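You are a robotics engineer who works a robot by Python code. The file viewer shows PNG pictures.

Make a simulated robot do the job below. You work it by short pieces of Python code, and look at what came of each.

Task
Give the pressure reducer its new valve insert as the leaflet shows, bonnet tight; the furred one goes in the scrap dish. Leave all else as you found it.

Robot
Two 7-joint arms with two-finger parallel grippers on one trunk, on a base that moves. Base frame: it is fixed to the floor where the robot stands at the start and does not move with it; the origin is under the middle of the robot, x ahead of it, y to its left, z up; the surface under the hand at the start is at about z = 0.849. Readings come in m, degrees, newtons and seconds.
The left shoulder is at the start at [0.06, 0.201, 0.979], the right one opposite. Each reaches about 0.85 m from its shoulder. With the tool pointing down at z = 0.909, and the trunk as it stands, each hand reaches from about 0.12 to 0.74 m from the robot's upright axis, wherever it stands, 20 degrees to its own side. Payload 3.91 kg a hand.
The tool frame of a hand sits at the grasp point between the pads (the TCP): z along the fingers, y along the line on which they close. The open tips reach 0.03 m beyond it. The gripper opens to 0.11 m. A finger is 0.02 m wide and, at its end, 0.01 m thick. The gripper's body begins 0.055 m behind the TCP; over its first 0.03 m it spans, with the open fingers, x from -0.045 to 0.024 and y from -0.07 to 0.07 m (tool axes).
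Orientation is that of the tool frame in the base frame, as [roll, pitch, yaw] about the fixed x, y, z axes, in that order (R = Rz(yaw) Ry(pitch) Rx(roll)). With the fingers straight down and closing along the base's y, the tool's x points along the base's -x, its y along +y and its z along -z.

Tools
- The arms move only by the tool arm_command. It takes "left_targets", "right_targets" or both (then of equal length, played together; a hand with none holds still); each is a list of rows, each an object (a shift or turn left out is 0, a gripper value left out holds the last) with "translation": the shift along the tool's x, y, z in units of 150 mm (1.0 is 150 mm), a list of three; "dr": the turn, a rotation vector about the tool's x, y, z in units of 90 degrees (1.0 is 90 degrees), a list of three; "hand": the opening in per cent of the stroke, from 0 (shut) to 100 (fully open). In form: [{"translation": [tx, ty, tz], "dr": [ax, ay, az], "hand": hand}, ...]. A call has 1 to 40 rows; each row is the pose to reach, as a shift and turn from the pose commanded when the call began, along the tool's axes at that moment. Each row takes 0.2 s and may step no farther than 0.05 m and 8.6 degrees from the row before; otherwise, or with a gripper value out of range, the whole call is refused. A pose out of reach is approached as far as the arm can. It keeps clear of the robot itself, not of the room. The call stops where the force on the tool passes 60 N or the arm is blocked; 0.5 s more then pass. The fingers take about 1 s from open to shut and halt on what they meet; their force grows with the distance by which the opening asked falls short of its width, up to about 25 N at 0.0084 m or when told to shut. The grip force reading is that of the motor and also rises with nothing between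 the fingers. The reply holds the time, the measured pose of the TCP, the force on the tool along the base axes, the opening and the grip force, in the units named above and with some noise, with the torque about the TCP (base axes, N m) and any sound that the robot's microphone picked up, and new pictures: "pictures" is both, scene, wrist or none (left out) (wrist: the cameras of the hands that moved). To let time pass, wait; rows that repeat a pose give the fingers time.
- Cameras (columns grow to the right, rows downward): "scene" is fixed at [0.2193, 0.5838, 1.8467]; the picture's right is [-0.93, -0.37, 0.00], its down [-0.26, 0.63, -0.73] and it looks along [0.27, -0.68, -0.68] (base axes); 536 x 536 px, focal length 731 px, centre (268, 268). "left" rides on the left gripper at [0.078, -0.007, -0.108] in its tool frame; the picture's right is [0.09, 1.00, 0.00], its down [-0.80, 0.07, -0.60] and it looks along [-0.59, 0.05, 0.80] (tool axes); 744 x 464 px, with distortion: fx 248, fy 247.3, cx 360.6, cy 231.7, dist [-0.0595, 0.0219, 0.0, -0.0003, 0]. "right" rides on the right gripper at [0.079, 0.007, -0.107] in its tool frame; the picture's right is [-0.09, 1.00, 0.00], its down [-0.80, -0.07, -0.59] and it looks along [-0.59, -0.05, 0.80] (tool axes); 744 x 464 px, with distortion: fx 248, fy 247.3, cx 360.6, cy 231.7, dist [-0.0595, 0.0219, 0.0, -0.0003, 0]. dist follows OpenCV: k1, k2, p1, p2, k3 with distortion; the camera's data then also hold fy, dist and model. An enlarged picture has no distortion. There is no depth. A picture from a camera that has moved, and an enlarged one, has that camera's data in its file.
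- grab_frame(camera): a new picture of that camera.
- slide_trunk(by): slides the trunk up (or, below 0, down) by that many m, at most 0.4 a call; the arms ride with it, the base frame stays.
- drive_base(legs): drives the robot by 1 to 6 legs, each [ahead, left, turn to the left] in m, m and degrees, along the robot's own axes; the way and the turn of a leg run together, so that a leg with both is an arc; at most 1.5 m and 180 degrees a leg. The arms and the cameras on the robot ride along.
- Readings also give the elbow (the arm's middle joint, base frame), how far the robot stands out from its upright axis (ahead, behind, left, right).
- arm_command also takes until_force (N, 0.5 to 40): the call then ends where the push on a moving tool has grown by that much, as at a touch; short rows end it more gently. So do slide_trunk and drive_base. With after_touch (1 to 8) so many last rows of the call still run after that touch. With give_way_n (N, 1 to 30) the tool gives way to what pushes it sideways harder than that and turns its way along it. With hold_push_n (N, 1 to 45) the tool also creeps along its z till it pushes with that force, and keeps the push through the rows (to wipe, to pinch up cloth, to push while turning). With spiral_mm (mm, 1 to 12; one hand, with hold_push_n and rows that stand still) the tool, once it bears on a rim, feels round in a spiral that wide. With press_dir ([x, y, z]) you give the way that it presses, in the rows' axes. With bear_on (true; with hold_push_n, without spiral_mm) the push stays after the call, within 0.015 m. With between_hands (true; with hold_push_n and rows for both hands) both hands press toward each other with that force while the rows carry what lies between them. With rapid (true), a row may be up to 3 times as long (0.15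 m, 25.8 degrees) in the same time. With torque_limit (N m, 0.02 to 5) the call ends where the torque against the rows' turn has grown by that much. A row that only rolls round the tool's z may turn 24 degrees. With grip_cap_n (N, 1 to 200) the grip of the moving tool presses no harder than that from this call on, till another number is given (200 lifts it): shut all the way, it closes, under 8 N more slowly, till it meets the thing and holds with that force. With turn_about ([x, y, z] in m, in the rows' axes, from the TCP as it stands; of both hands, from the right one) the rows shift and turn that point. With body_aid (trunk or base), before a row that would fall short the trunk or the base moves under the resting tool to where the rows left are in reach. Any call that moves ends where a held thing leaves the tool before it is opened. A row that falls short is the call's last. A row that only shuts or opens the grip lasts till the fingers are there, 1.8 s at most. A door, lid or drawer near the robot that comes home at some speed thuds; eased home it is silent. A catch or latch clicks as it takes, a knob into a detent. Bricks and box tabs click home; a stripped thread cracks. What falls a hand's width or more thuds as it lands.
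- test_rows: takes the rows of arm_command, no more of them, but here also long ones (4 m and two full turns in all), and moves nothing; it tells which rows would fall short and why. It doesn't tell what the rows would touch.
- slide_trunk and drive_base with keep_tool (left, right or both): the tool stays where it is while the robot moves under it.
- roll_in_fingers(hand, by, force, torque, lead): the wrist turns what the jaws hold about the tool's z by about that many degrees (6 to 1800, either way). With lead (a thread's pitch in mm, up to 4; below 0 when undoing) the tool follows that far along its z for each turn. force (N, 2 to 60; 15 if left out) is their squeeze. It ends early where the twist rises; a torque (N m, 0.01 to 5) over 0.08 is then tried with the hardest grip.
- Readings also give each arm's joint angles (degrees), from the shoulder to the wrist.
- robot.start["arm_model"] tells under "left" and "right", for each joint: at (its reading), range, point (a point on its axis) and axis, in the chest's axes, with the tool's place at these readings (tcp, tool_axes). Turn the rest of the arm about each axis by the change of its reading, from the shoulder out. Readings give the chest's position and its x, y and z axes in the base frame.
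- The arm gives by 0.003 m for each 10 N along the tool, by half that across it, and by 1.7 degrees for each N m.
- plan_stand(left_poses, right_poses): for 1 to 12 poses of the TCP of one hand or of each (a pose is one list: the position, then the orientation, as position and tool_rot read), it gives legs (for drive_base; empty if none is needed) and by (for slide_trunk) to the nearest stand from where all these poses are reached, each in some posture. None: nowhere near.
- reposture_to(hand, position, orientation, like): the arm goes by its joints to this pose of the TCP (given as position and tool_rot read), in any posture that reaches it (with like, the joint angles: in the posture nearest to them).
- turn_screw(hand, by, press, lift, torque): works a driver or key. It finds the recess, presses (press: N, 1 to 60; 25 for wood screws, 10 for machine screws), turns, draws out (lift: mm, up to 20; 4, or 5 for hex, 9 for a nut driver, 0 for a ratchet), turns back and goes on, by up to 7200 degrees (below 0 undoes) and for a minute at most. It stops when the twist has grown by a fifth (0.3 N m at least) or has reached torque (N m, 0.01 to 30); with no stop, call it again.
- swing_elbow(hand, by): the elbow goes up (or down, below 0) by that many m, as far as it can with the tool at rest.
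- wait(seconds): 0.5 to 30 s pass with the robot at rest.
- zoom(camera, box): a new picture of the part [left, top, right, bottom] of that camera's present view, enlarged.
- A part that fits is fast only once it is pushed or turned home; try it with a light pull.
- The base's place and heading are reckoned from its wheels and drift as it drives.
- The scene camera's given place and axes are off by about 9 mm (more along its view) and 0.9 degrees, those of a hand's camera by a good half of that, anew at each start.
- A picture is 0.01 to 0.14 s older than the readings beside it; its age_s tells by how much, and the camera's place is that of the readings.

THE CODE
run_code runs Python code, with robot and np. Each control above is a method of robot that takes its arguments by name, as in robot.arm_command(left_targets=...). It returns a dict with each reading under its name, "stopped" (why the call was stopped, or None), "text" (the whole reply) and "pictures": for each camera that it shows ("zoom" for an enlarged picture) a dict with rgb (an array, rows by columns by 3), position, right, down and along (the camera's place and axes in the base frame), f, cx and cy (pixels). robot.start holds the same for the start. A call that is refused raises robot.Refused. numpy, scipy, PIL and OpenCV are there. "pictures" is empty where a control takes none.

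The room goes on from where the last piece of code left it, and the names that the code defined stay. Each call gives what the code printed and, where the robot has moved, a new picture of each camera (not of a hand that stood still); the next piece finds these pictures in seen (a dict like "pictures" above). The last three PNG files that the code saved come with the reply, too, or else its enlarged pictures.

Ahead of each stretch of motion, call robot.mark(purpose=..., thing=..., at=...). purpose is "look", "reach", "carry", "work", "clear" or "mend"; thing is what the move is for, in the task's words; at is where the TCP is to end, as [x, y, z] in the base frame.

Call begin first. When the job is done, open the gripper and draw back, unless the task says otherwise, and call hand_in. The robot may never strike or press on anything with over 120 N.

Request:
begin()

```text
The code runs in /workdir/runs/start0.
t: 0.0
left_position: [0.445, -0.0364, 1.0212]
left_tool_rot: [179.8, -0.1, -180.0]
left_ft_force: [0.0, 0.0, 0.5]
left_wrist_torque: [0.01, 0.0, 0.03]
left_opening: 0.1099
left_grip_force: 0.1
left_joint angles: [-41.9, 36.9, -5.0, 75.6, -13.0, 80.3, 41.1]
left_elbow: [0.2127, 0.1658, 1.2793]
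right_position: [0.3258, -0.4264, 1.0648]
right_tool_rot: [180.0, 0.0, -180.0]
right_ft_force: [0.1, -0.1, 0.0]
right_wrist_torque: [-0.01, 0.02, 0.01]
right_opening: 0.1099
right_grip_force: 0.0
right_joint angles: [21.2, -4.3, -1.3, 91.8, -18.6, 84.8, -22.0]
right_elbow: [0.0363, -0.3102, 1.2989]
trunk travel left (down, up): [-0.423, 0.167]
robot x, y, heading: [-0.0024, -0.0013, 0.1]
stands out: [0.497, 0.287, 0.298, 0.496]
chest position: [0.0018, -0.0, 0.9793]
chest axes: [[1.0, 0.0, -0.0014], [0.0, 1.0, 0.001], [0.0014, -0.001, 1.0]]
at 0 s; pictures: scene, right, left
```

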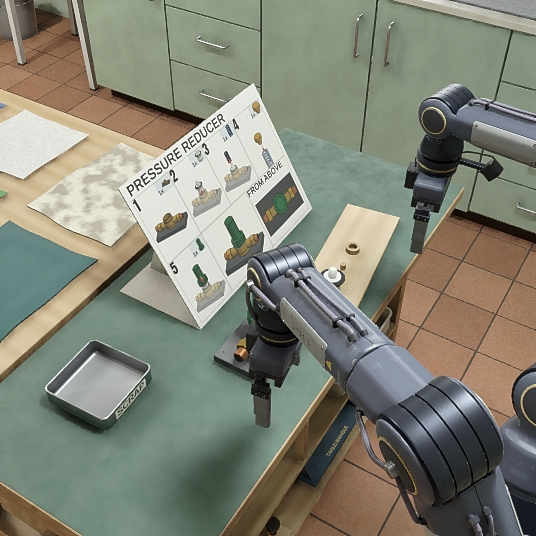

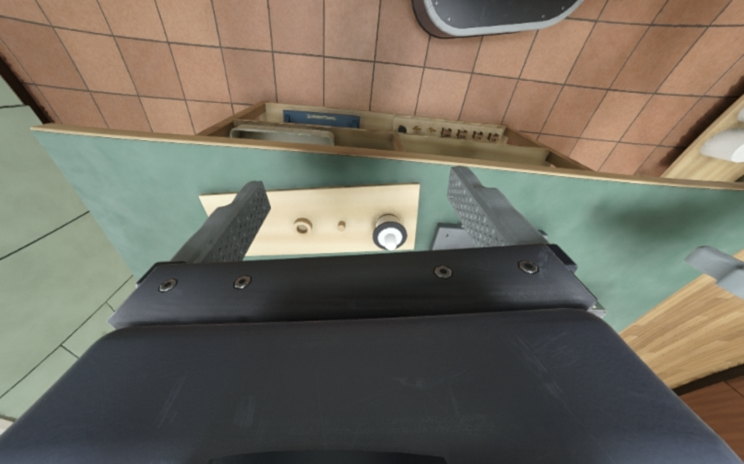

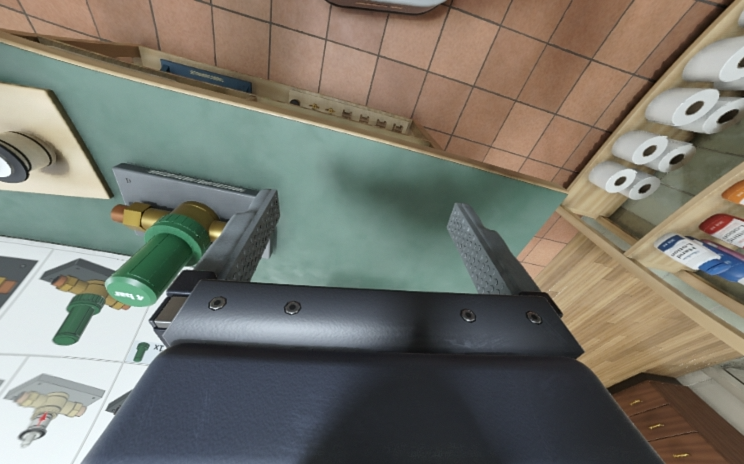

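```python
from PIL import Image
def save(p,name):
    Image.fromarray(np.asarray(p['rgb']).astype(np.uint8)).save(name)
z=robot.zoom(camera="scene",box=[110,75,320,285]); save(z['pictures']['zoom'],'a.png'); print(z['text'], z['pictures']['zoom']['rgb'].shape)
z=robot.zoom(camera="scene",box=[130,160,310,340]); save(z['pictures']['zoom'],'b.png')
z=robot.zoom(camera="scene",box=[300,190,420,310]); save(z['pictures']['zoom'],'c.png')
print(robot.start.keys())
print(robot.start['arm_model'])
for k,v in robot.start['pictures'].items():
    print(k,{a:b for a,b in v.items() if a!='rgb'})
```

```text
2.55 times; it has an f, cx and cy of its own (536, 536, 3)
dict_keys(['stopped', 'text', 't', 'left_position', 'left_tool_rot', 'left_ft_force', 'left_wrist_torque', 'left_opening', 'left_grip_force', 'left_joint angles', 'left_elbow', 'right_position', 'right_tool_rot', 'right_ft_force', 'right_wrist_torque', 'right_opening', 'right_grip_force', 'right_joint angles', 'right_elbow', 'trunk travel left (down, up)', 'robot x, y, heading', 'stands out', 'chest position', 'chest axes', 'pictures', 'arm_model'])
{'left': {'at': [-41.89, 36.91, -5.04, 75.6, -12.96, 80.28, 41.15], 'range': [[-129.0, 129.0], [-84.0, 118.0], [-147.0, 147.0], [2.0, 152.0], [-164.0, 164.0], [-115.0, 115.0], [-172.0, 172.0]], 'point': [[0.0589, 0.1471, -0.151], [0.0587, 0.2024, 0.0001], [0.1039, 0.1921, 0.0903], [0.2094, 0.168, 0.3007], [0.2835, 0.1033, 0.284], [0.441, -0.0344, 0.2487], [0.4412, -0.0345, 0.1787]], 'axis': [[-0.0013, 0.3439, 0.939], [0.6681, 0.699, -0.255], [-0.4459, 0.1017, -0.8893], [0.6132, 0.7585, -0.2207], [-0.7425, 0.6488, 0.1668], [0.658, 0.753, 0.0004], [-0.0018, 0.0011, 1.0]], 'slides': [False, False, False, False, False, False, False], 'tcp': [0.4414, -0.0346, 0.0437], 'tool_axes':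 [[-1.0, 0.0, -0.0018], [0.0, 1.0, -0.0011], [0.0018, -0.0011, -1.0]]}, 'right': {'at': [21.16, -4.3, -1.3, 91.78, -18.62, 84.84, -22.03], 'range': [[-129.0, 129.0], [-84.0, 118.0], [-147.0, 147.0], [2.0, 152.0], [-164.0, 164.0], [-115.0, 115.0], [-172.0, 172.0]], 'point': [[0.0589, -0.1454, -0.1507], [0.0587, -0.2004, 0.0005], [0.0514, -0.2324, 0.0965], [0.0346, -0.3071, 0.3203], [0.1268, -0.3444, 0.3116], [0.3227, -0.4237, 0.2929], [0.3228, -0.4237, 0.2229]], 'axis': [[0.0013, 0.342, -0.9397], [0.3606, 0.8763, 0.3194], [-0.0713, -0.3155, 0.9462], [0.3816, 0.8679, 0.3181], [0.9234, -0.3737, -0.088], [0.3752, 0.9269, 0.0001], [0.0019, -0.0007, -1.0]], 'slides': [False, False, False, False, False, False, False], 'tcp': [0.323, -0.4238, 0.0879], 'tool_axes': [[-1.0, 0.0001, -0.0019], [0.0001, 1.0, -0.0007], [0.0019, -0.0007, -1.0]]}}
scene {'position': array([0.2193, 0.5838, 1.8467]), 'right': array([-0.9273, -0.3744,  0.    ]), 'down': array([-0.2555,  0.6328, -0.731 ]), 'along': array([ 0.2737, -0.6778, -0.6824]), 'f': 731.3, 'cx': 268.0, 'cy': 268.0, 'age_s': 0.07}
right {'position': array([ 0.2471, -0.4195,  1.1725]), 'right': array([8.800e-02, 9.961e-01, 9.000e-04]), 'down': array([ 0.8018, -0.0714,  0.5933]), 'along': array([ 0.5911, -0.0514, -0.805 ]), 'f': 248.0, 'cx': 360.6, 'cy': 231.7, 'fy': 247.3, 'dist': array([-0.0595,  0.0219,  0.    , -0.0003,  0.    ]), 'model': 'radial', 'age_s': 0.041}
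left {'position': array([ 0.367 , -0.0437,  1.1295]), 'right': array([-0.0875,  0.9961,  0.0021]), 'down': array([0.8022, 0.0693, 0.593 ]), 'along': array([ 0.5905,  0.0535, -0.8052]), 'f': 248.0, 'cx': 360.6, 'cy': 231.7, 'fy': 247.3, 'dist': array([-0.0595,  0.0219,  0.    , -0.0003,  0.    ]), 'model': 'radial', 'age_s': 0.032}
at 0 s; pictures: a.png, b.png, c.png
```

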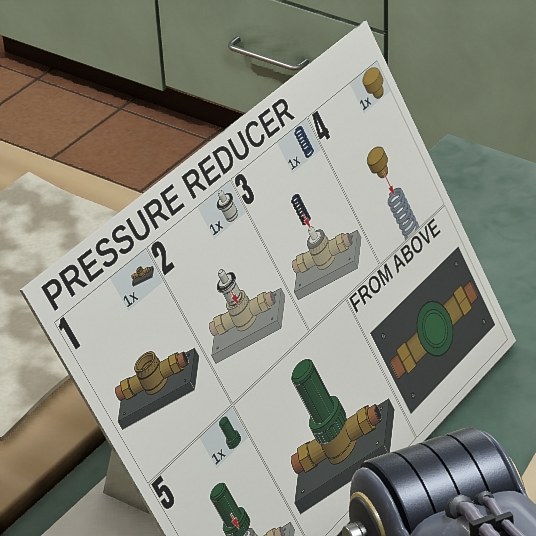

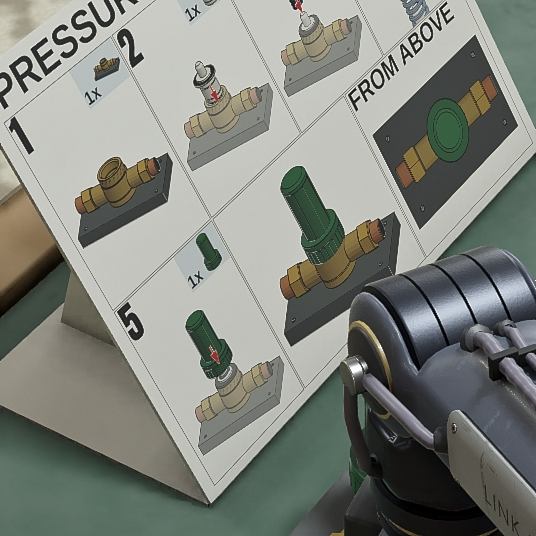

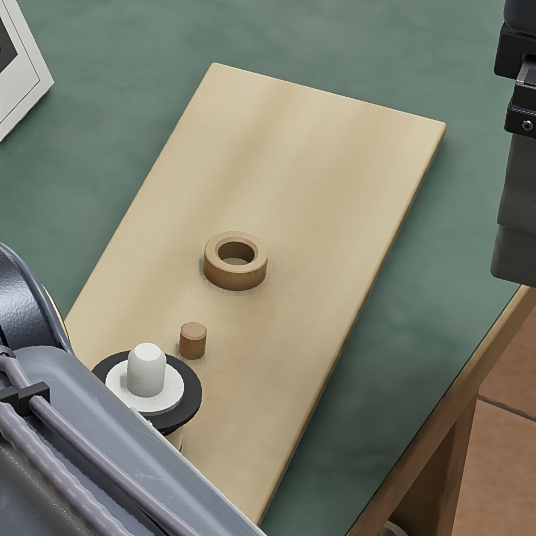

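```python
def zm(cam,box,name):
    z=robot.zoom(camera=cam,box=box); save(z['pictures']['zoom'],name); return z['pictures']['zoom']
a=zm("scene",[170,135,255,220],'a.png')
b=zm("scene",[210,90,295,175],'b.png')
c=zm("scene",[160,220,260,320],'c.png')
```

```text
at 0 s; pictures: a.png, b.png, c.png
```

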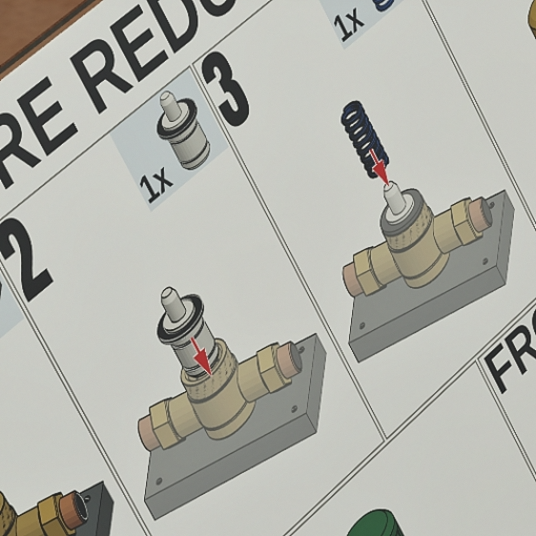

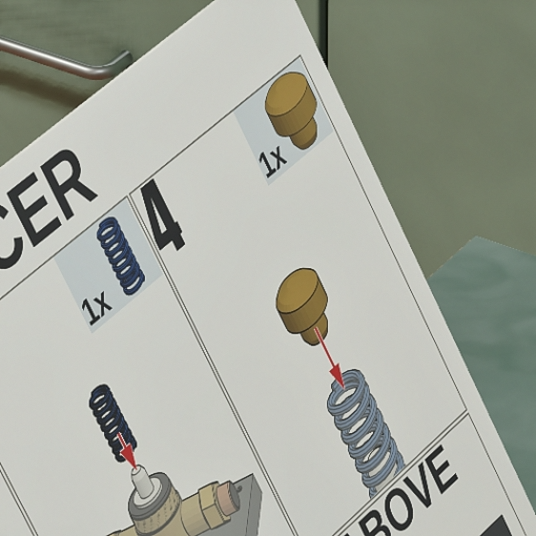

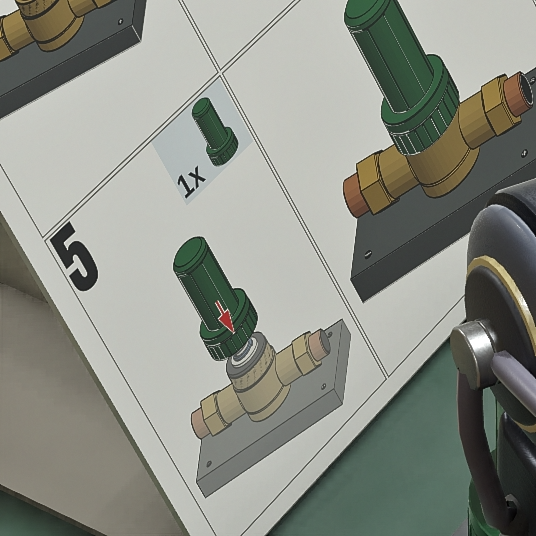

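```python
zl0=zm("left",[70,140,310,320],'a.png')
zr0=zm("right",[270,175,450,265],'b.png')
zl1=zm("left",[0,80,160,220],'c.png')
for z in (zl0,zr0,zl1): print({a:b for a,b in z.items() if a!='rgb'}, z['rgb'].shape)
```

```text
{'position': array([ 0.367 , -0.0437,  1.1295]), 'right': array([-0.0875,  0.9961,  0.0021]), 'down': array([0.8022, 0.0693, 0.593 ]), 'along': array([ 0.5905,  0.0535, -0.8052]), 'f': 610.3, 'cx': 806.4, 'cy': 235.2, 'age_s': 0.032} (462, 744, 3)
{'position': array([ 0.2471, -0.4195,  1.1725]), 'right': array([8.800e-02, 9.961e-01, 9.000e-04]), 'down': array([ 0.8018, -0.0714,  0.5933]), 'along': array([ 0.5911, -0.0514, -0.805 ]), 'f': 1014.6, 'cx': 374.3, 'cy': 279.5, 'age_s': 0.041} (462, 744, 3)
{'position': array([ 0.367 , -0.0437,  1.1295]), 'right': array([-0.0875,  0.9961,  0.0021]), 'down': array([0.8022, 0.0693, 0.593 ]), 'along': array([ 0.5905,  0.0535, -0.8052]), 'f': 783.1, 'cx': 1248.6, 'cy': 499.6, 'age_s': 0.032} (462, 744, 3)
at 0 s; pictures: a.png, b.png, c.png
```

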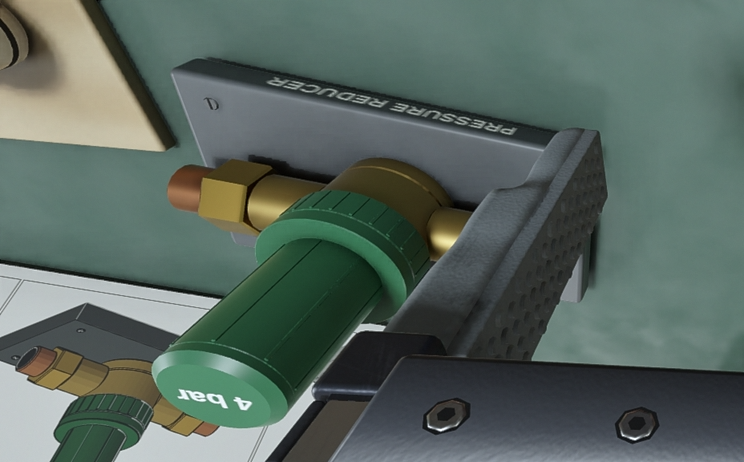

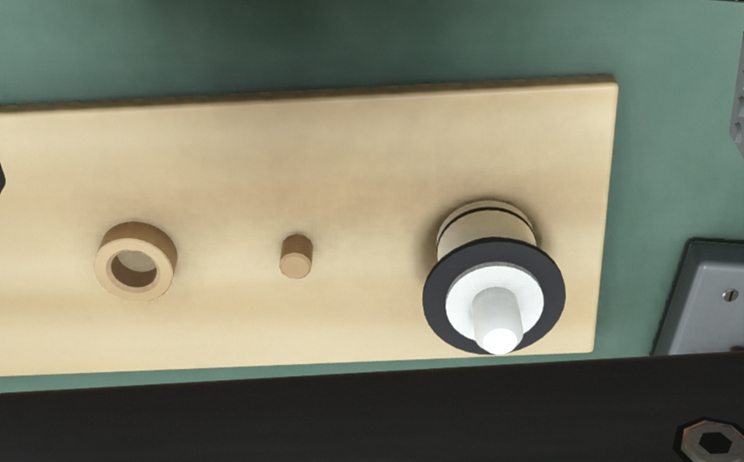

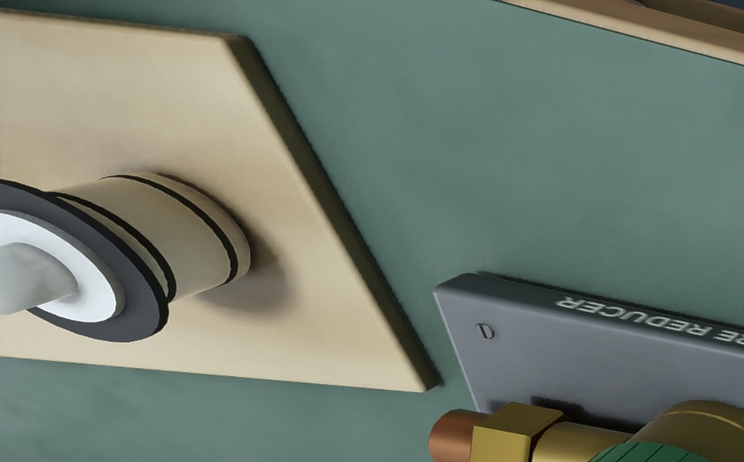

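```python
import cv2
from scipy.spatial.transform import Rotation as Rot
np.set_printoptions(precision=4,suppress=True)
def ray(p,u,v):
    if p.get('dist') is not None:
        K=np.array([[p['f'],0,p['cx']],[0,p.get('fy',p['f']),p['cy']],[0,0,1]])
        x,y=cv2.undistortPointsIter(np.array([[[u,v]]],float),K,np.array(p['dist'],float),None,None,(3,100,1e-9))[0,0]
    else:
        x=(u-p['cx'])/p['f'];y=(v-p['cy'])/p.get('fy',p['f'])
    d=np.array(p['along'])+x*np.array(p['right'])+y*np.array(p['down'])
    return np.array(p['position']),d/np.linalg.norm(d)
def atz(p,u,v,z):
    o,d=ray(p,u,v); return o+d*(z-o[2])/d[2]
def tri(*rs):
    A=np.zeros((3,3));b=np.zeros(3)
    for o,d in rs:
        M=np.eye(3)-np.outer(d,d);A+=M;b+=M@o
    x=np.linalg.solve(A,b)
    return x,[round(float(np.linalg.norm(np.cross(x-o,d))),4) for o,d in rs]
def proj(p,X):
    X=np.atleast_2d(X)-np.array(p['position'])
    c=np.stack([X@np.array(p['right']),X@np.array(p['down']),X@np.array(p['along'])],1)
    x=c[:,0]/c[:,2];y=c[:,1]/c[:,2]
    if p.get('dist') is not None:
        k1,k2,p1,p2,k3=p['dist'];r2=x*x+y*y;s=1+k1*r2+k2*r2**2+k3*r2**3
        x,y=x*s+2*p1*x*y+p2*(r2+2*x*x),y*s+p1*(r2+2*y*y)+2*p2*x*y
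    return np.stack([p['cx']+p['f']*x,p['cy']+p.get('fy',p['f'])*y],1)
S0=robot.start['pictures']['scene'];L0=robot.start['pictures']['left'];R0=robot.start['pictures']['right']
zs0=zm("scene",[300,190,420,310],'c.png')
print('ring top',tri(ray(zs0,236,249),ray(zr0,134,269)))
print('peg top',tri(ray(zs0,193,330),ray(zr0,295,265)))
print('insert top',tri(ray(zs0,147,352),ray(zr0,500,341)))
print('insert disc',tri(ray(zs0,146,393),ray(zr0,494,296)))
print('board corner',tri(ray(zl1,226,38),ray(zr0,618,82)))
print('board corner2',tri(ray(zl1,424,391),ray(zr0,594,351)))
print('screw',tri(ray(zl1,485,331),ray(zr0,730,295)))
print('board corner3',tri(ray(zs0,445,123),ray(R0,199,196)))
print('dish',atz(S0,98,385,0.86))
for z in (0.96,0.97,0.98,0.99,1.0): print('bonnet top',atz(zl0,215,396,z))
for z in (0.86,0.87,0.89,0.9,0.91,0.92): print('bonnet collar',atz(zl0,331,268,z))
a=zm("scene",[200,300,290,390],'a.png');b=zm("scene",[35,325,165,445],'b.png')
```

```text
ring top (array([ 0.4805, -0.5386,  0.8421]), [0.0041, 0.0041])
peg top (array([ 0.4805, -0.4725,  0.8477]), [0.0041, 0.0041])
insert top (array([ 0.481 , -0.3966,  0.9007]), [0.0033, 0.0033])
insert disc (array([ 0.4796, -0.3964,  0.8771]), [0.0036, 0.0036])
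board corner (array([ 0.4154, -0.3497,  0.8501]), [0.0078, 0.0078])
board corner2 (array([ 0.5376, -0.3524,  0.8509]), [0.0072, 0.0072])
screw (array([ 0.5022, -0.3038,  0.8636]), [0.0071, 0.0071])
board corner3 (array([ 0.4217, -0.7138,  0.8036]), [0.0037, 0.0037])
dish [ 0.7728 -0.0205  0.86  ]
bonnet top [ 0.5979 -0.2763  0.96  ]
bonnet top [ 0.5842 -0.2626  0.97  ]
bonnet top [ 0.5706 -0.2489  0.98  ]
bonnet top [ 0.557  -0.2352  0.99  ]
bonnet top [ 0.5434 -0.2214  1.    ]
bonnet collar [ 0.611  -0.2936  0.86  ]
bonnet collar [ 0.602  -0.2844  0.87  ]
bonnet collar [ 0.5839 -0.2658  0.89  ]
bonnet collar [ 0.5748 -0.2565  0.9   ]
bonnet collar [ 0.5658 -0.2473  0.91  ]
bonnet collar [ 0.5567 -0.238   0.92  ]
at 0 s; pictures: c.png, a.png, b.png
```

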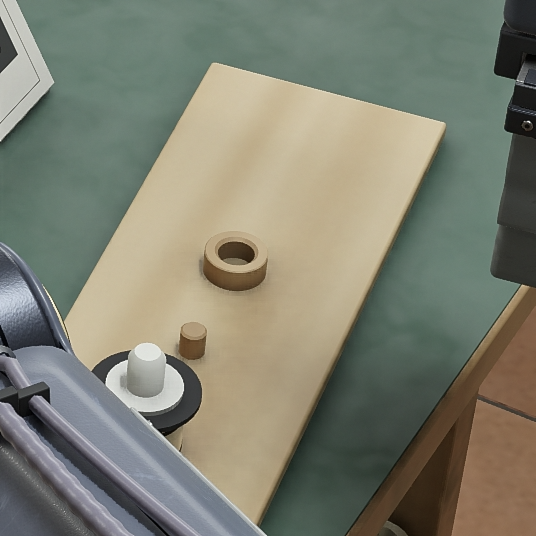

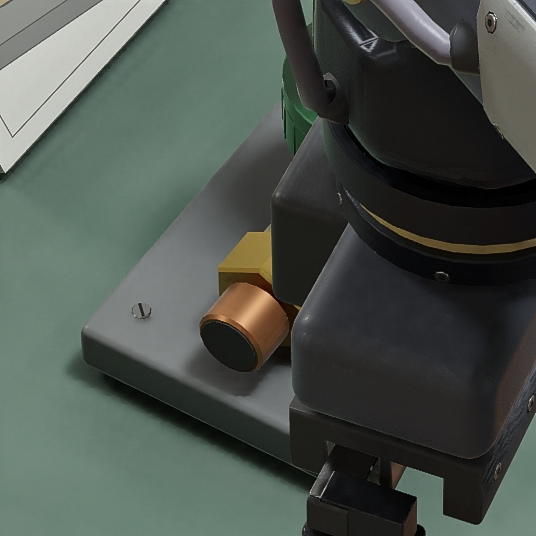

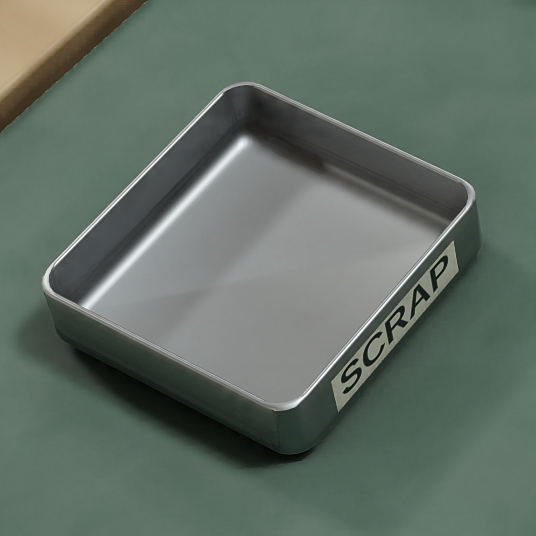

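```python
fl1=zm("left",[190,175,340,295],'a.png');fl2=zm("left",[420,185,570,305],'b.png');fs1=zm("scene",[220,345,310,435],'c.png')
def pose(r,h):
    return np.array(r[h+'_position']),Rot.from_euler('xyz',r[h+'_tool_rot'],degrees=True).as_matrix()
pL,RL=pose(robot.start,'left');pR,RR=pose(robot.start,'right')
for s,z in ((-1,fl1),(1,fl2)):
    P=np.array([[0.01,s*0.055,0.03],[-0.01,s*0.055,0.03],[0.01,s*0.065,0.03],[0.01,s*0.055,0.0],[-0.01,s*0.055,0.0]])
    print(proj(z,pL+P@RL.T)); print('scene',proj(fs1,pL+P@RL.T))
```

```text
[[404.088   25.9571]
 [418.544  132.3801]
 [340.8115  20.849 ]
 [339.337  121.0652]
 [361.9472 238.0315]]
scene [[494.7861 108.0767]
 [420.7217  85.2394]
 [508.228   79.8088]
 [498.691   30.0316]
 [423.216    7.1606]]
[[191.4493  42.573 ]
 [158.1774 140.7068]
 [249.3305  47.2455]
 [252.5331 142.6926]
 [208.542  249.1348]]
scene [[335.1585 443.7675]
 [256.5713 417.4834]
 [319.4844 476.7295]
 [336.1169 366.7213]
 [255.9395 340.3262]]
at 0 s; pictures: a.png, b.png, c.png
```

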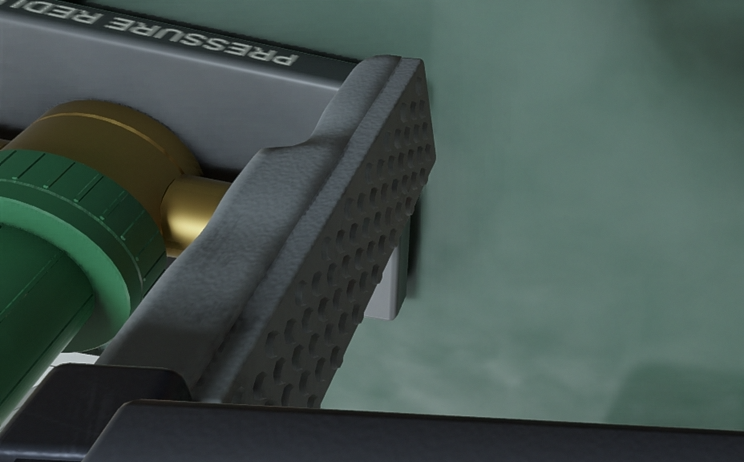

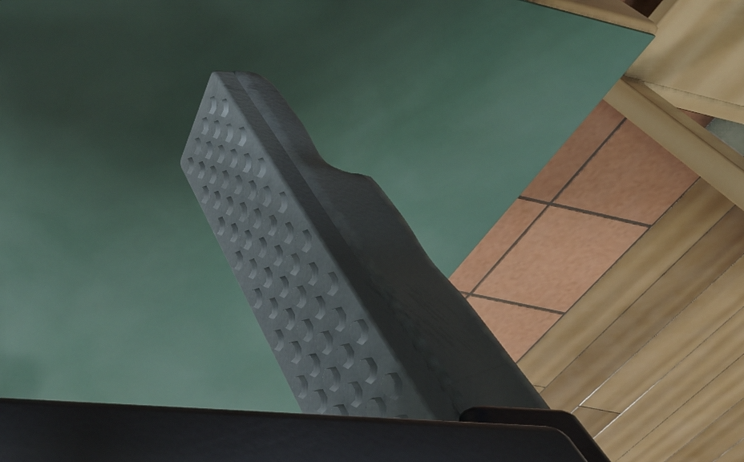

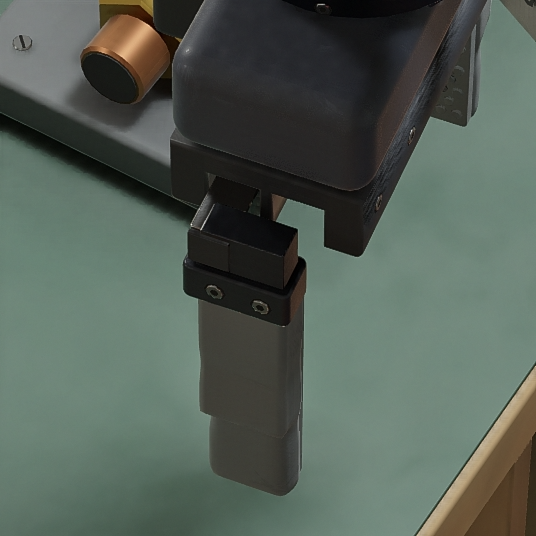

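```python
fr1=zm("right",[180,165,330,285],'a.png');fr2=zm("right",[420,150,570,270],'b.png');fs2=zm("scene",[380,175,470,265],'c.png')
for s,z in ((-1,fr1),(1,fr2)):
    P=np.array([[0.01,s*0.055,0.03],[-0.01,s*0.055,0.03],[0.01,s*0.065,0.03],[0.01,s*0.055,0.0],[-0.01,s*0.055,0.0]])
    print(proj(z,pR+P@RR.T)); print('scene',proj(fs2,pR+P@RR.T))
```

```text
[[442.2354 123.9563]
 [475.6899 222.484 ]
 [383.9601 128.6524]
 [380.7298 225.5477]
 [424.9709 332.3561]]
scene [[367.2981 202.0901]
 [301.2164 186.5477]
 [374.3975 182.862 ]
 [383.815  121.9734]
 [316.6122 106.5245]]
[[190.8904 129.3517]
 [176.5437 234.5654]
 [253.6622 124.2933]
 [255.2952 224.4745]
 [232.8415 340.0527]]
scene [[284.0322 427.6097]
 [214.3253 410.1268]
 [275.9584 449.477 ]
 [300.1572 346.3695]
 [229.201  328.9582]]
at 0 s; pictures: a.png, b.png, c.png
```

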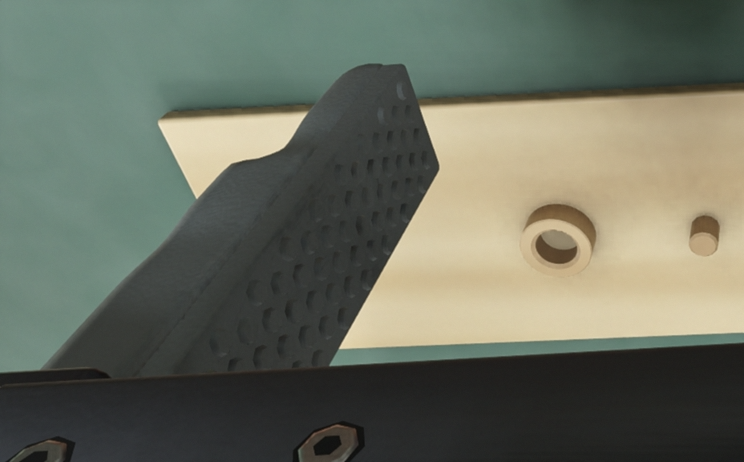

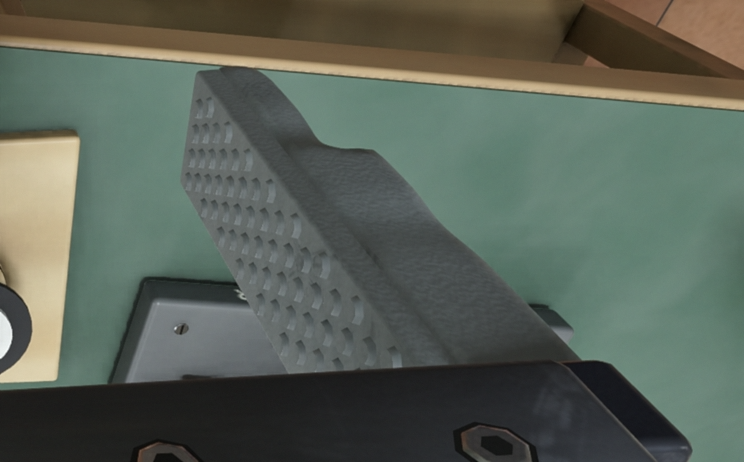

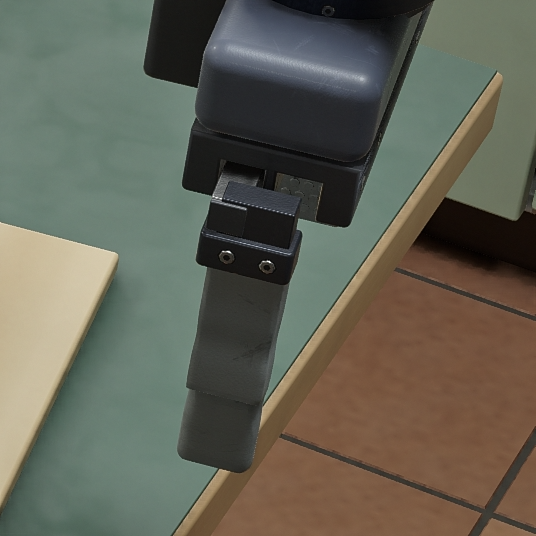

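```python
gl=zm("left",[190,190,560,420],'a.png');gr=zm("right",[140,150,560,410],'b.png');ll=zm("left",[0,230,200,464],'c.png')
```

```text
at 0 s; pictures: a.png, b.png, c.png
```

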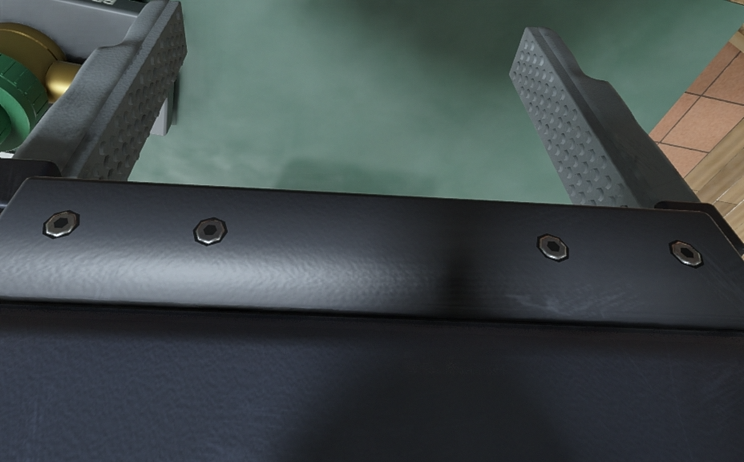

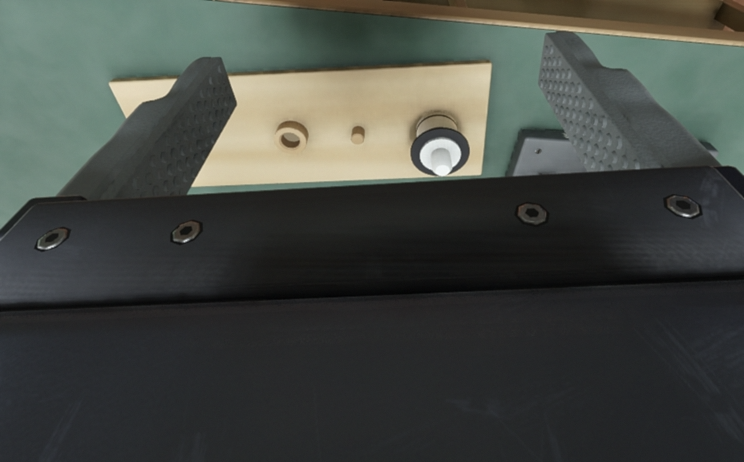

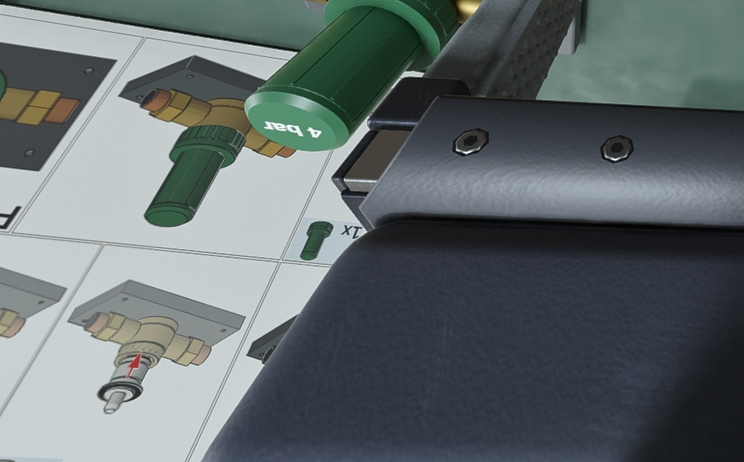

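```python
rr1=zm("right",[10,90,160,190],'a.png');rr2=zm("right",[640,220,744,310],'b.png');ss1=zm("scene",[160,215,280,335],'c.png')
```

```text
at 0 s; pictures: a.png, b.png, c.png
```

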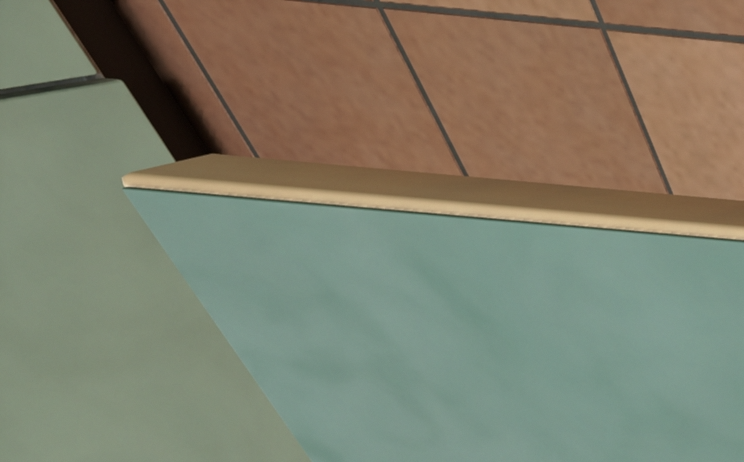

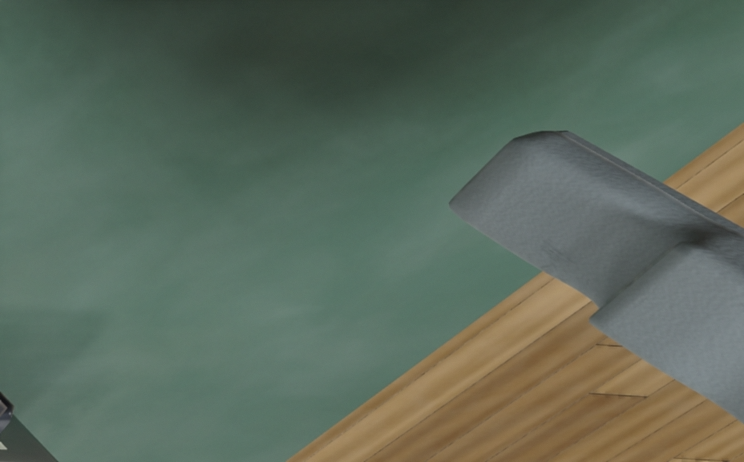

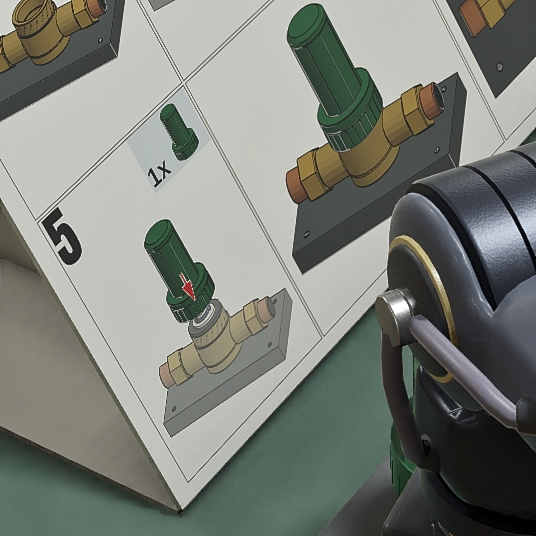

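```python
from scipy.optimize import least_squares
CAM={'scene':np.zeros(6),'left':np.zeros(6),'right':np.zeros(6)}
def fix(p,cam,e=None):
    e=CAM[cam] if e is None else e
    A=np.stack([p['right'],p['down'],p['along']],1); U,_,V=np.linalg.svd(A);A=U@V
    q=dict(p); q['position']=np.array(p['position'])+A@e[:3]
    B=A@Rot.from_rotvec(e[3:]).as_matrix(); q['right'],q['down'],q['along']=B.T
    return q
OBS=[]  # (cam,pic,u,v,name,sigma)
def ob(name,*a,s=2.0):
    for cam,p,u,v in a: OBS.append((cam,p,u,v,name,s))
ob('ring',('scene',zs0,236,250),('right',zr0,134,269),('right',fr1,556,247))
ob('peg',('scene',zs0,193,330),('right',zr0,295,266))
ob('instop',('scene',zs0,147,352),('right',zr0,500,341))
ob('insdisc',('scene',zs0,146,393),('right',zr0,494,296),s=3)
ob('bc1',('left',zl1,226,38),('right',zr0,618,82),s=4)
ob('bc2',('left',zl1,424,391),('right',zr0,594,351),s=4)
ob('screwA',('left',zl1,485,331),('left',zl0,211,103),('right',zr0,730,295),('right',fr2,181,328))
ob('bc3',('scene',zs0,446,123),('right',fr1,158,121),s=3)
ob('tc',('scene',fs2,496,72),('right',rr1,124,187),s=3)
ob('lf1',('left',ll,280,262),('scene',ss1,185,81))
ob('lf2',('left',ll,88,71),('scene',ss1,500,67))
ob('lf3',('left',ll,119,96),('scene',ss1,459,72))
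TOBS=[] # (cam,pic,u,v,(pos,R),fn(g),sigma); g=[w,zt,xs,y1,y2,zs,a,b,c,yt]
G0=np.array([0.0095,0.03,0.024,0.025,0.045,-0.062,0.006,0.07,-0.04,0.055]);GS=np.array([0.001,0.0007,0.005,0.01,0.01,0.005,0.003,0.01,0.01,0.0005])
def tip(sx,sy): return lambda g:np.array([sx*g[0],sy*g[9],g[1]])
def scr(i): return lambda g:np.array([g[2],[-g[4],-g[3],g[3],g[4]][i],g[5]])
def hs(sx): return lambda g:np.array([sx*g[6],g[7],g[8]])
PL=(pL,RL);PR=(pR,RR)
TOBS+=[('left',fl1,422,58,PL,tip(1,-1),3),('left',fl1,436,158,PL,tip(-1,-1),3),('left',fl2,212,72,PL,tip(1,1),3),('left',fl2,180,163,PL,tip(-1,1),3),
('right',fr1,404,64,PR,tip(1,-1),3),('right',fr1,439,168,PR,tip(-1,-1),3),('right',fr2,196,72,PR,tip(1,1),3),('right',fr2,181,182,PR,tip(-1,1),3),
('scene',fs1,467,126,PL,tip(1,-1),3),('scene',fs1,379,203,PL,scr(3),2),('scene',fs1,412,135,PL,scr(2),2),
('scene',fs1,214,292,PL,hs(-1),2),('scene',fs1,260,307,PL,hs(1),2),('scene',fs2,226,257,PR,hs(-1),2),('scene',fs2,267,267,PR,hs(1),2)]
for i,(u,v) in enumerate([(62,224),(210,231),(552,247),(685,253)]): TOBS.append(('left',gl,u,v,PL,scr(i),1.5))
for i,(u,v) in enumerate([(53,239),(186,232),(532,214),(682,205)]): TOBS.append(('right',gr,u,v,PR,scr(i),1.5))
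CONS=[lambda P:(P['bc1'][2]-P['bc2'][2])/0.0005,lambda P:(P['bc1'][2]-P['bc3'][2])/0.0005,lambda P:(P['tc'][2]-0.849)/0.005,
 lambda P:(P['instop'][0]-P['insdisc'][0])/0.0003,lambda P:(P['instop'][1]-P['insdisc'][1])/0.0003]
PT={};G=G0.copy()
def ba(verbose=True):
    global G
    names=sorted({o[4] for o in OBS})
    for n in names:
        if n not in PT: PT[n]=tri(*[ray(fix(o[1],o[0]),o[2],o[3]) for o in OBS if o[4]==n])[0]
    cams=['scene','left','right']
    sig={'scene':np.array([.007,.007,.012,.012,.012,.012]),'left':np.array([.004]*3+[.007]*3),'right':np.array([.004]*3+[.007]*3)}
    x0=np.concatenate([CAM[c] for c in cams]+[G]+[PT[n] for n in names])
    def unpack(x): return {c:x[6*i:6*i+6] for i,c in enumerate(cams)},x[18:28],{n:x[28+3*i:31+3*i] for i,n in enumerate(names)}
    def res(x):
        E,g,P=unpack(x);r=[]
        for c,p,u,v,n,s in OBS: r+=list((proj(fix(p,c,E[c]),P[n])[0]-[u,v])/s)
        for c,p,u,v,(t,R),fn,s in TOBS: r+=list((proj(fix(p,c,E[c]),t+R@fn(g))[0]-[u,v])/s)
        for c in cams: r+=list(E[c]/sig[c])
        r+=list((g-G0)/GS); r+=[f(P) for f in CONS]
        return np.array(r)
    so=least_squares(res,x0,x_scale=0.001,loss='soft_l1',f_scale=2.0)
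    E,G,P=unpack(so.x);CAM.update(E);PT.update(P)
    sd=np.sqrt(np.diag(np.linalg.inv(so.jac.T@so.jac)));Es,gs,Ps=unpack(sd)
    if verbose:
        for c in cams: print(c,E[c][:3]*1e3,np.degrees(E[c][3:]),'sd',Es[c][:3]*1e3,np.degrees(Es[c][3:]))
        print('g',G)
        for n in names: print(n,P[n],Ps[n]*1e3)
        r=res(so.x)
        print('big res:',[(o[0],o[4] if i<len(OBS) else i-len(OBS),np.round(r[2*i:2*i+2]*o[-1],1).tolist()) for i,o in enumerate(OBS+TOBS) if np.abs(r[2*i:2*i+2]).max()>1.0])
ba()
```

```text
scene [ 1.0247 -5.5646 -6.3684] [ 0.007   0.2713 -0.2207] sd [3.6094 3.5649 3.6133] [0.1754 0.176  0.1358]
left [-3.8338 -4.8577 -0.5529] [-0.0765  0.0572  0.4056] sd [0.3013 0.8005 1.4647] [0.2593 0.1235 0.1133]
right [2.8967 7.0498 8.0441] [-0.4003  0.0454 -0.4364] sd [0.3239 0.7207 1.4067] [0.2078 0.1516 0.109 ]
g [ 0.0096  0.03    0.0229  0.0252  0.0459 -0.0633  0.0056  0.0735 -0.0503
  0.0555]
bc1 [ 0.4162 -0.3481  0.8553] [1.3669 1.2746 1.9619]
bc2 [ 0.5352 -0.3519  0.8554] [1.9094 1.4972 1.9833]
bc3 [ 0.4085 -0.6687  0.8554] [1.5593 2.0946 2.0113]
insdisc [ 0.4744 -0.3948  0.8932] [1.0969 0.83   1.9437]
instop [ 0.4745 -0.3948  0.917 ] [1.0775 0.806  1.629 ]
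lf1 [ 0.7156 -0.3338  0.9744] [2.5491 2.7192 2.8482]
lf2 [ 0.6359 -0.4908  0.8858] [2.6958 4.9197 4.0956]
lf3 [ 0.6473 -0.4676  0.8969] [2.711  4.6024 3.938 ]
peg [ 0.4731 -0.4651  0.8699] [1.3428 1.089  1.9825]
ring [ 0.471  -0.525   0.8684] [1.4517 1.1788 2.1233]
screwA [ 0.5005 -0.3043  0.8682] [1.2209 0.8338 1.7652]
tc [ 0.3025 -0.8428  0.8482] [1.5433 7.1041 4.938 ]
big res: []
at 0 s; pictures: none, as the robot has not moved
```

```python
sB=atz(fix(fs1,'scene'),22,43,PT['screwA'][2]);print(sB,(sB+PT['screwA'])/2)
def circ(c,r,n=200):
    a=np.linspace(0,2*np.pi,n); return np.array(c)+r*np.stack([np.cos(a),np.sin(a),0*a],1)
def overlay(p,cam,circles,name,pts=(),scale=1):
    im=np.ascontiguousarray(np.asarray(p['rgb']).astype(np.uint8)).copy(); q=fix(p,cam)
    if scale!=1: im=cv2.resize(im,None,fx=scale,fy=scale,interpolation=cv2.INTER_CUBIC)
    for c,r in circles:
        uv=(proj(q,circ(c,r,72))+0.5)*scale-0.5
        for u,v in uv:
            if abs(u)<5000 and abs(v)<5000: cv2.circle(im,(int(round(u*16)),int(round(v*16))),12,(255,0,0),-1,cv2.LINE_AA,4)
    for X in pts:
        u,v=(proj(q,X)[0]+0.5)*scale-0.5; cv2.drawMarker(im,(int(round(u)),int(round(v))),(255,255,0),cv2.MARKER_CROSS,9,1)
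    Image.fromarray(im).save(name)
def fitc(q,pts,z):
    P=np.array([atz(q,u,v,z) for u,v in pts])[:,:2]
    s=least_squares(lambda x:np.linalg.norm(P-x[:2],axis=1)-x[2],[*P.mean(0),0.01])
    return s.x,np.abs(s.fun).max()
q=fix(zl0,'left')
top=[(157,378),(170,364),(200,363),(235,374),(262,394),(271,413),(255,426),(225,426),(190,415),(165,396)]
col=[(256,248),(268,228),(295,219),(335,224),(375,247),(400,277),(406,298)]
for z in (0.98,0.99,1.0): print(z,fitc(q,top,z))
for z in (0.915,0.925,0.935): print(z,fitc(q,col,z))
S=fix(S0,'scene')
for uv in [(44,389),(93,339),(152,367),(103,418)]: print('dish',atz(S,*uv,0.88))
print('leaflet base',atz(S,200,329,0.85),atz(S,312,208,0.85))
print('base front',atz(fix(R0,'right'),480,35,0.1),atz(fix(R0,'right'),480,28,0.3))
print('edge',atz(fix(L0,'left'),360,137,0.85),atz(fix(R0,'right'),400,160,0.85))
```

```text
[ 0.5986 -0.1677  0.8682] [ 0.5495 -0.236   0.8682]
0.98 (array([ 0.5616, -0.249 ,  0.0184]), np.float64(0.00047643756556206215))
0.99 (array([ 0.5481, -0.2353,  0.0172]), np.float64(0.0004440393784558329))
1.0 (array([ 0.5346, -0.2216,  0.0159]), np.float64(0.0004116411912898077))
0.915 (array([ 0.5574, -0.2444,  0.0303]), np.float64(0.0006982516923781067))
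0.925 (array([ 0.5482, -0.2352,  0.0289]), np.float64(0.0006653241222689225))
0.935 (array([ 0.5391, -0.2259,  0.0275]), np.float64(0.0006323965518351508))
dish [0.8364 0.0262 0.88  ]
dish [ 0.8203 -0.0992  0.88  ]
dish [ 0.6935 -0.0826  0.88  ]
dish [0.7157 0.0393 0.88  ]
leaflet base [ 0.6693 -0.2161  0.85  ] [ 0.5974 -0.6342  0.85  ]
base front [ 0.2398 -0.0052  0.1   ] [ 0.2275 -0.0852  0.3   ]
edge [ 0.4387 -0.0403  0.85  ] [ 0.3814 -0.3759  0.85  ]
at 0 s; pictures: none, as the robot has not moved
```

```python
D=[180,0,180]
r=robot.plan_stand(left_poses=[[0.549,-0.236,0.97]+D,[0.549,-0.236,1.08]+D],right_poses=[[0.549,-0.236,0.94]+D,[0.549,-0.236,1.04]+D,[0.471,-0.525,0.895]+D,[0.755,-0.035,0.92]+D,[0.755,-0.035,1.0]+D])
print(r['text'])
r=robot.test_rows(left_targets=[{"translation":[-0.104/0.15,-0.2/0.15,0.05/0.15]}]);print(r['text'])
```

```text
legs: None
by: None
left hand would fall short: row 1 (row 1: joint 4 at its end (1 is at the shoulder); short by 0.041 m and 0.0 degrees; no clear posture reaches the last pose from here; it does with the base 0.071 m ahead and -0.071 to the left; it does with the tool turned by [-21.0, -21.0, 0.0] degrees about the base axes; with body_aid the robot looks for a place from which the rows are in reach)
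at 0 s; pictures: scene
```

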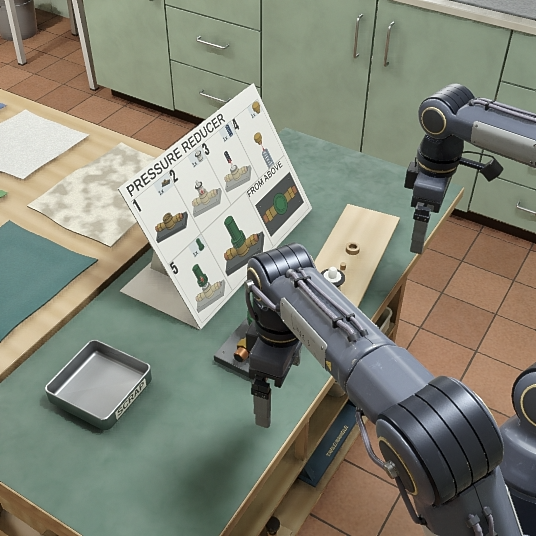

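```python
def ps(**k):
    try: print(robot.plan_stand(**k)['text'].replace('\n',' | '))
    except Exception as e: print('ERR',e)
ps(left_poses=[[0.549,-0.236,0.97]+D,[0.549,-0.236,1.08]+D])
ps(right_poses=[[0.549,-0.236,0.94]+D,[0.549,-0.236,1.08]+D,[0.471,-0.525,0.895]+D,[0.468,-0.61,0.93]+D])
ps(right_poses=[[0.549,-0.236,0.94]+D,[0.549,-0.236,1.08]+D,[0.471,-0.525,0.895]+D,[0.755,-0.035,0.92]+D])
ps(left_poses=[[0.549,-0.236,0.97]+D,[0.549,-0.236,1.06]+D],right_poses=[[0.549,-0.236,0.94]+D,[0.471,-0.525,0.895]+D,[0.74,-0.045,0.92]+D])
ps(left_poses=[[0.549,-0.236,0.97]+D,[0.549,-0.236,1.06]+D],right_poses=[[0.471,-0.525,0.895]+D,[0.74,-0.045,0.92]+D])
AM=robot.start['arm_model']
def fk(h,q):
    m=AM[h];R=np.eye(3);t=np.zeros(3);pts=[]
    for i in range(7):
        p=np.array(m['point'][i]);a=np.array(m['axis'][i]);a=a/np.linalg.norm(a)
        pts.append(R@p+t)
        Ri=Rot.from_rotvec(a*np.radians(q[i]-m['at'][i])).as_matrix()
        t=t+R@(p-Ri@p);R=R@Ri
    return R@np.array(m['tcp'])+t,R@np.array(m['tool_axes']).T,np.array(pts)
def ik(h,P,Rt,chest,q0=None):
    m=AM[h];q0=np.array(m['at'] if q0 is None else q0,float);lo,hi=np.array(m['range']).T
    def f(q):
        p,R,_=fk(h,q);return np.concatenate([(p+chest-P)*1000,np.degrees(Rot.from_matrix(R.T@Rt).as_rotvec())*2,(q-q0)*0.003])
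    s=least_squares(f,np.clip(q0,lo+.1,hi-.1),bounds=(lo,hi));return np.round(s.x,1),round(float(np.linalg.norm(s.fun[:6])),1)
def Rd(yaw=0): return Rot.from_euler('xyz',[180,0,180+yaw],degrees=True).as_matrix()
for ch in ([0.002,0,0.979],[0.112,0,1.06],[0.122,0,1.08]):
    print(ch)
    for h,P in (('left',[0.549,-0.236,0.97]),('left',[0.549,-0.236,1.08]),('right',[0.549,-0.236,0.94]),('right',[0.549,-0.236,1.07]),('right',[0.471,-0.525,0.895]),('right',[0.75,-0.04,0.92]),('right',[0.75,-0.04,0.99])):
        print(h,P,ik(h,np.array(P),Rd(),np.array(ch)))
```

```text
legs: [[0.15, -0.15, 0.0]] | by: 0.1
legs: [[0.075, -0.075, 0.0]] | by: 0.0
legs: [[0.15, 0.075, 0.0], [0.0, 0.0, 15.0]] | by: 0.0
legs: [[0.075, -0.225, 0.0], [0.0, 0.0, 30.0]] | by: 0.1
legs: [[0.075, -0.225, 0.0], [0.0, 0.0, 30.0]] | by: 0.1
[0.002, 0, 0.979]
left [0.549, -0.236, 0.97] (array([-44.6,  85.8,  -5.5,   2. ,  -9.3,  98.5,  42.1]), 17.4)
left [0.549, -0.236, 1.08] (array([-47.1,  76.8,  -7.4,   2. ,  -7.7,  99.1,  42.1]), 37.6)
right [0.549, -0.236, 0.94] (array([ -2.2,  35.5,   0.8,  74.7, -21.5,  72.1,  10. ]), 0.0)
right [0.549, -0.236, 1.07] (array([ -6.7,  32.5,   2.2,  56.8, -21. ,  93.7,   7.8]), 0.0)
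right [0.471, -0.525, 0.895] (array([ 31.5,  32.6,  -2. ,  68.7, -16.8,  68.4, -28.3]), 0.0)
right [0.75, -0.04, 0.92] (array([-16.2,  82.3,   4.3,   2. , -23.9,  85.4,  13.5]), 35.6)
right [0.75, -0.04, 0.99] (array([-18.1,  76.9,   8.3,   2. , -28.2,  87.4,  13.6]), 44.4)
[0.112, 0, 1.06]
left [0.549, -0.236, 0.97] (array([-51.2,  70.5,  -3. ,  49.5, -10.3,  75.8,  53.7]), 0.0)
left [0.549, -0.236, 1.08] (array([-53. ,  68.1,  -2.6,  34.3,  -9.8,  93.7,  52.4]), 0.0)
right [0.549, -0.236, 0.94] (array([  0.4,  26.3,  -0.3, 106.5, -26.3,  50.1,  16.8]), 0.0)
right [0.549, -0.236, 1.07] (array([ -0.2,  15.5,   7.1,  95.7, -22.8,  72.9,  14.7]), 0.0)
right [0.471, -0.525, 0.895] (array([ 40.9,  26.1,  -4.4,  93.9, -16.8,  47.1, -34.5]), 0.0)
right [0.75, -0.04, 0.92] (array([-17.1,  68.9,  -1.5,  43.1, -18.4,  74.8,  22.4]), 0.0)
right [0.75, -0.04, 0.99] (array([-19. ,  65.6,  -0.9,  37.2, -18.2,  84.2,  21.6]), 0.0)
[0.122, 0, 1.08]
left [0.549, -0.236, 0.97] (array([-51.6,  70.6,  -3.1,  53.6, -10.3,  71.9,  54.8]), 0.0)
left [0.549, -0.236, 1.08] (array([-53.5,  66.3,  -2.6,  41.4,  -9.8,  88.5,  53.8]), 0.0)
right [0.549, -0.236, 0.94] (array([  0.3,  27.4,  -1.9, 109.5, -27.2,  45.8,  17.6]), 0.0)
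right [0.549, -0.236, 1.07] (array([  0.6,  15.1,   6.9, 100. , -23.3,  69. ,  15.3]), 0.0)
right [0.471, -0.525, 0.895] (array([ 42.6,  27.5,  -4.3,  95.9, -17.3,  43.5, -34.9]), 0.0)
right [0.75, -0.04, 0.92] (array([-16.9,  68.2,  -1.8,  48.3, -18.6,  70.3,  23.6]), 0.0)
right [0.75, -0.04, 0.99] (array([-18.8,  63.9,  -1. ,  44.1, -18.4,  79.1,  22.9]), 0.0)
at 0 s; pictures: scene
```

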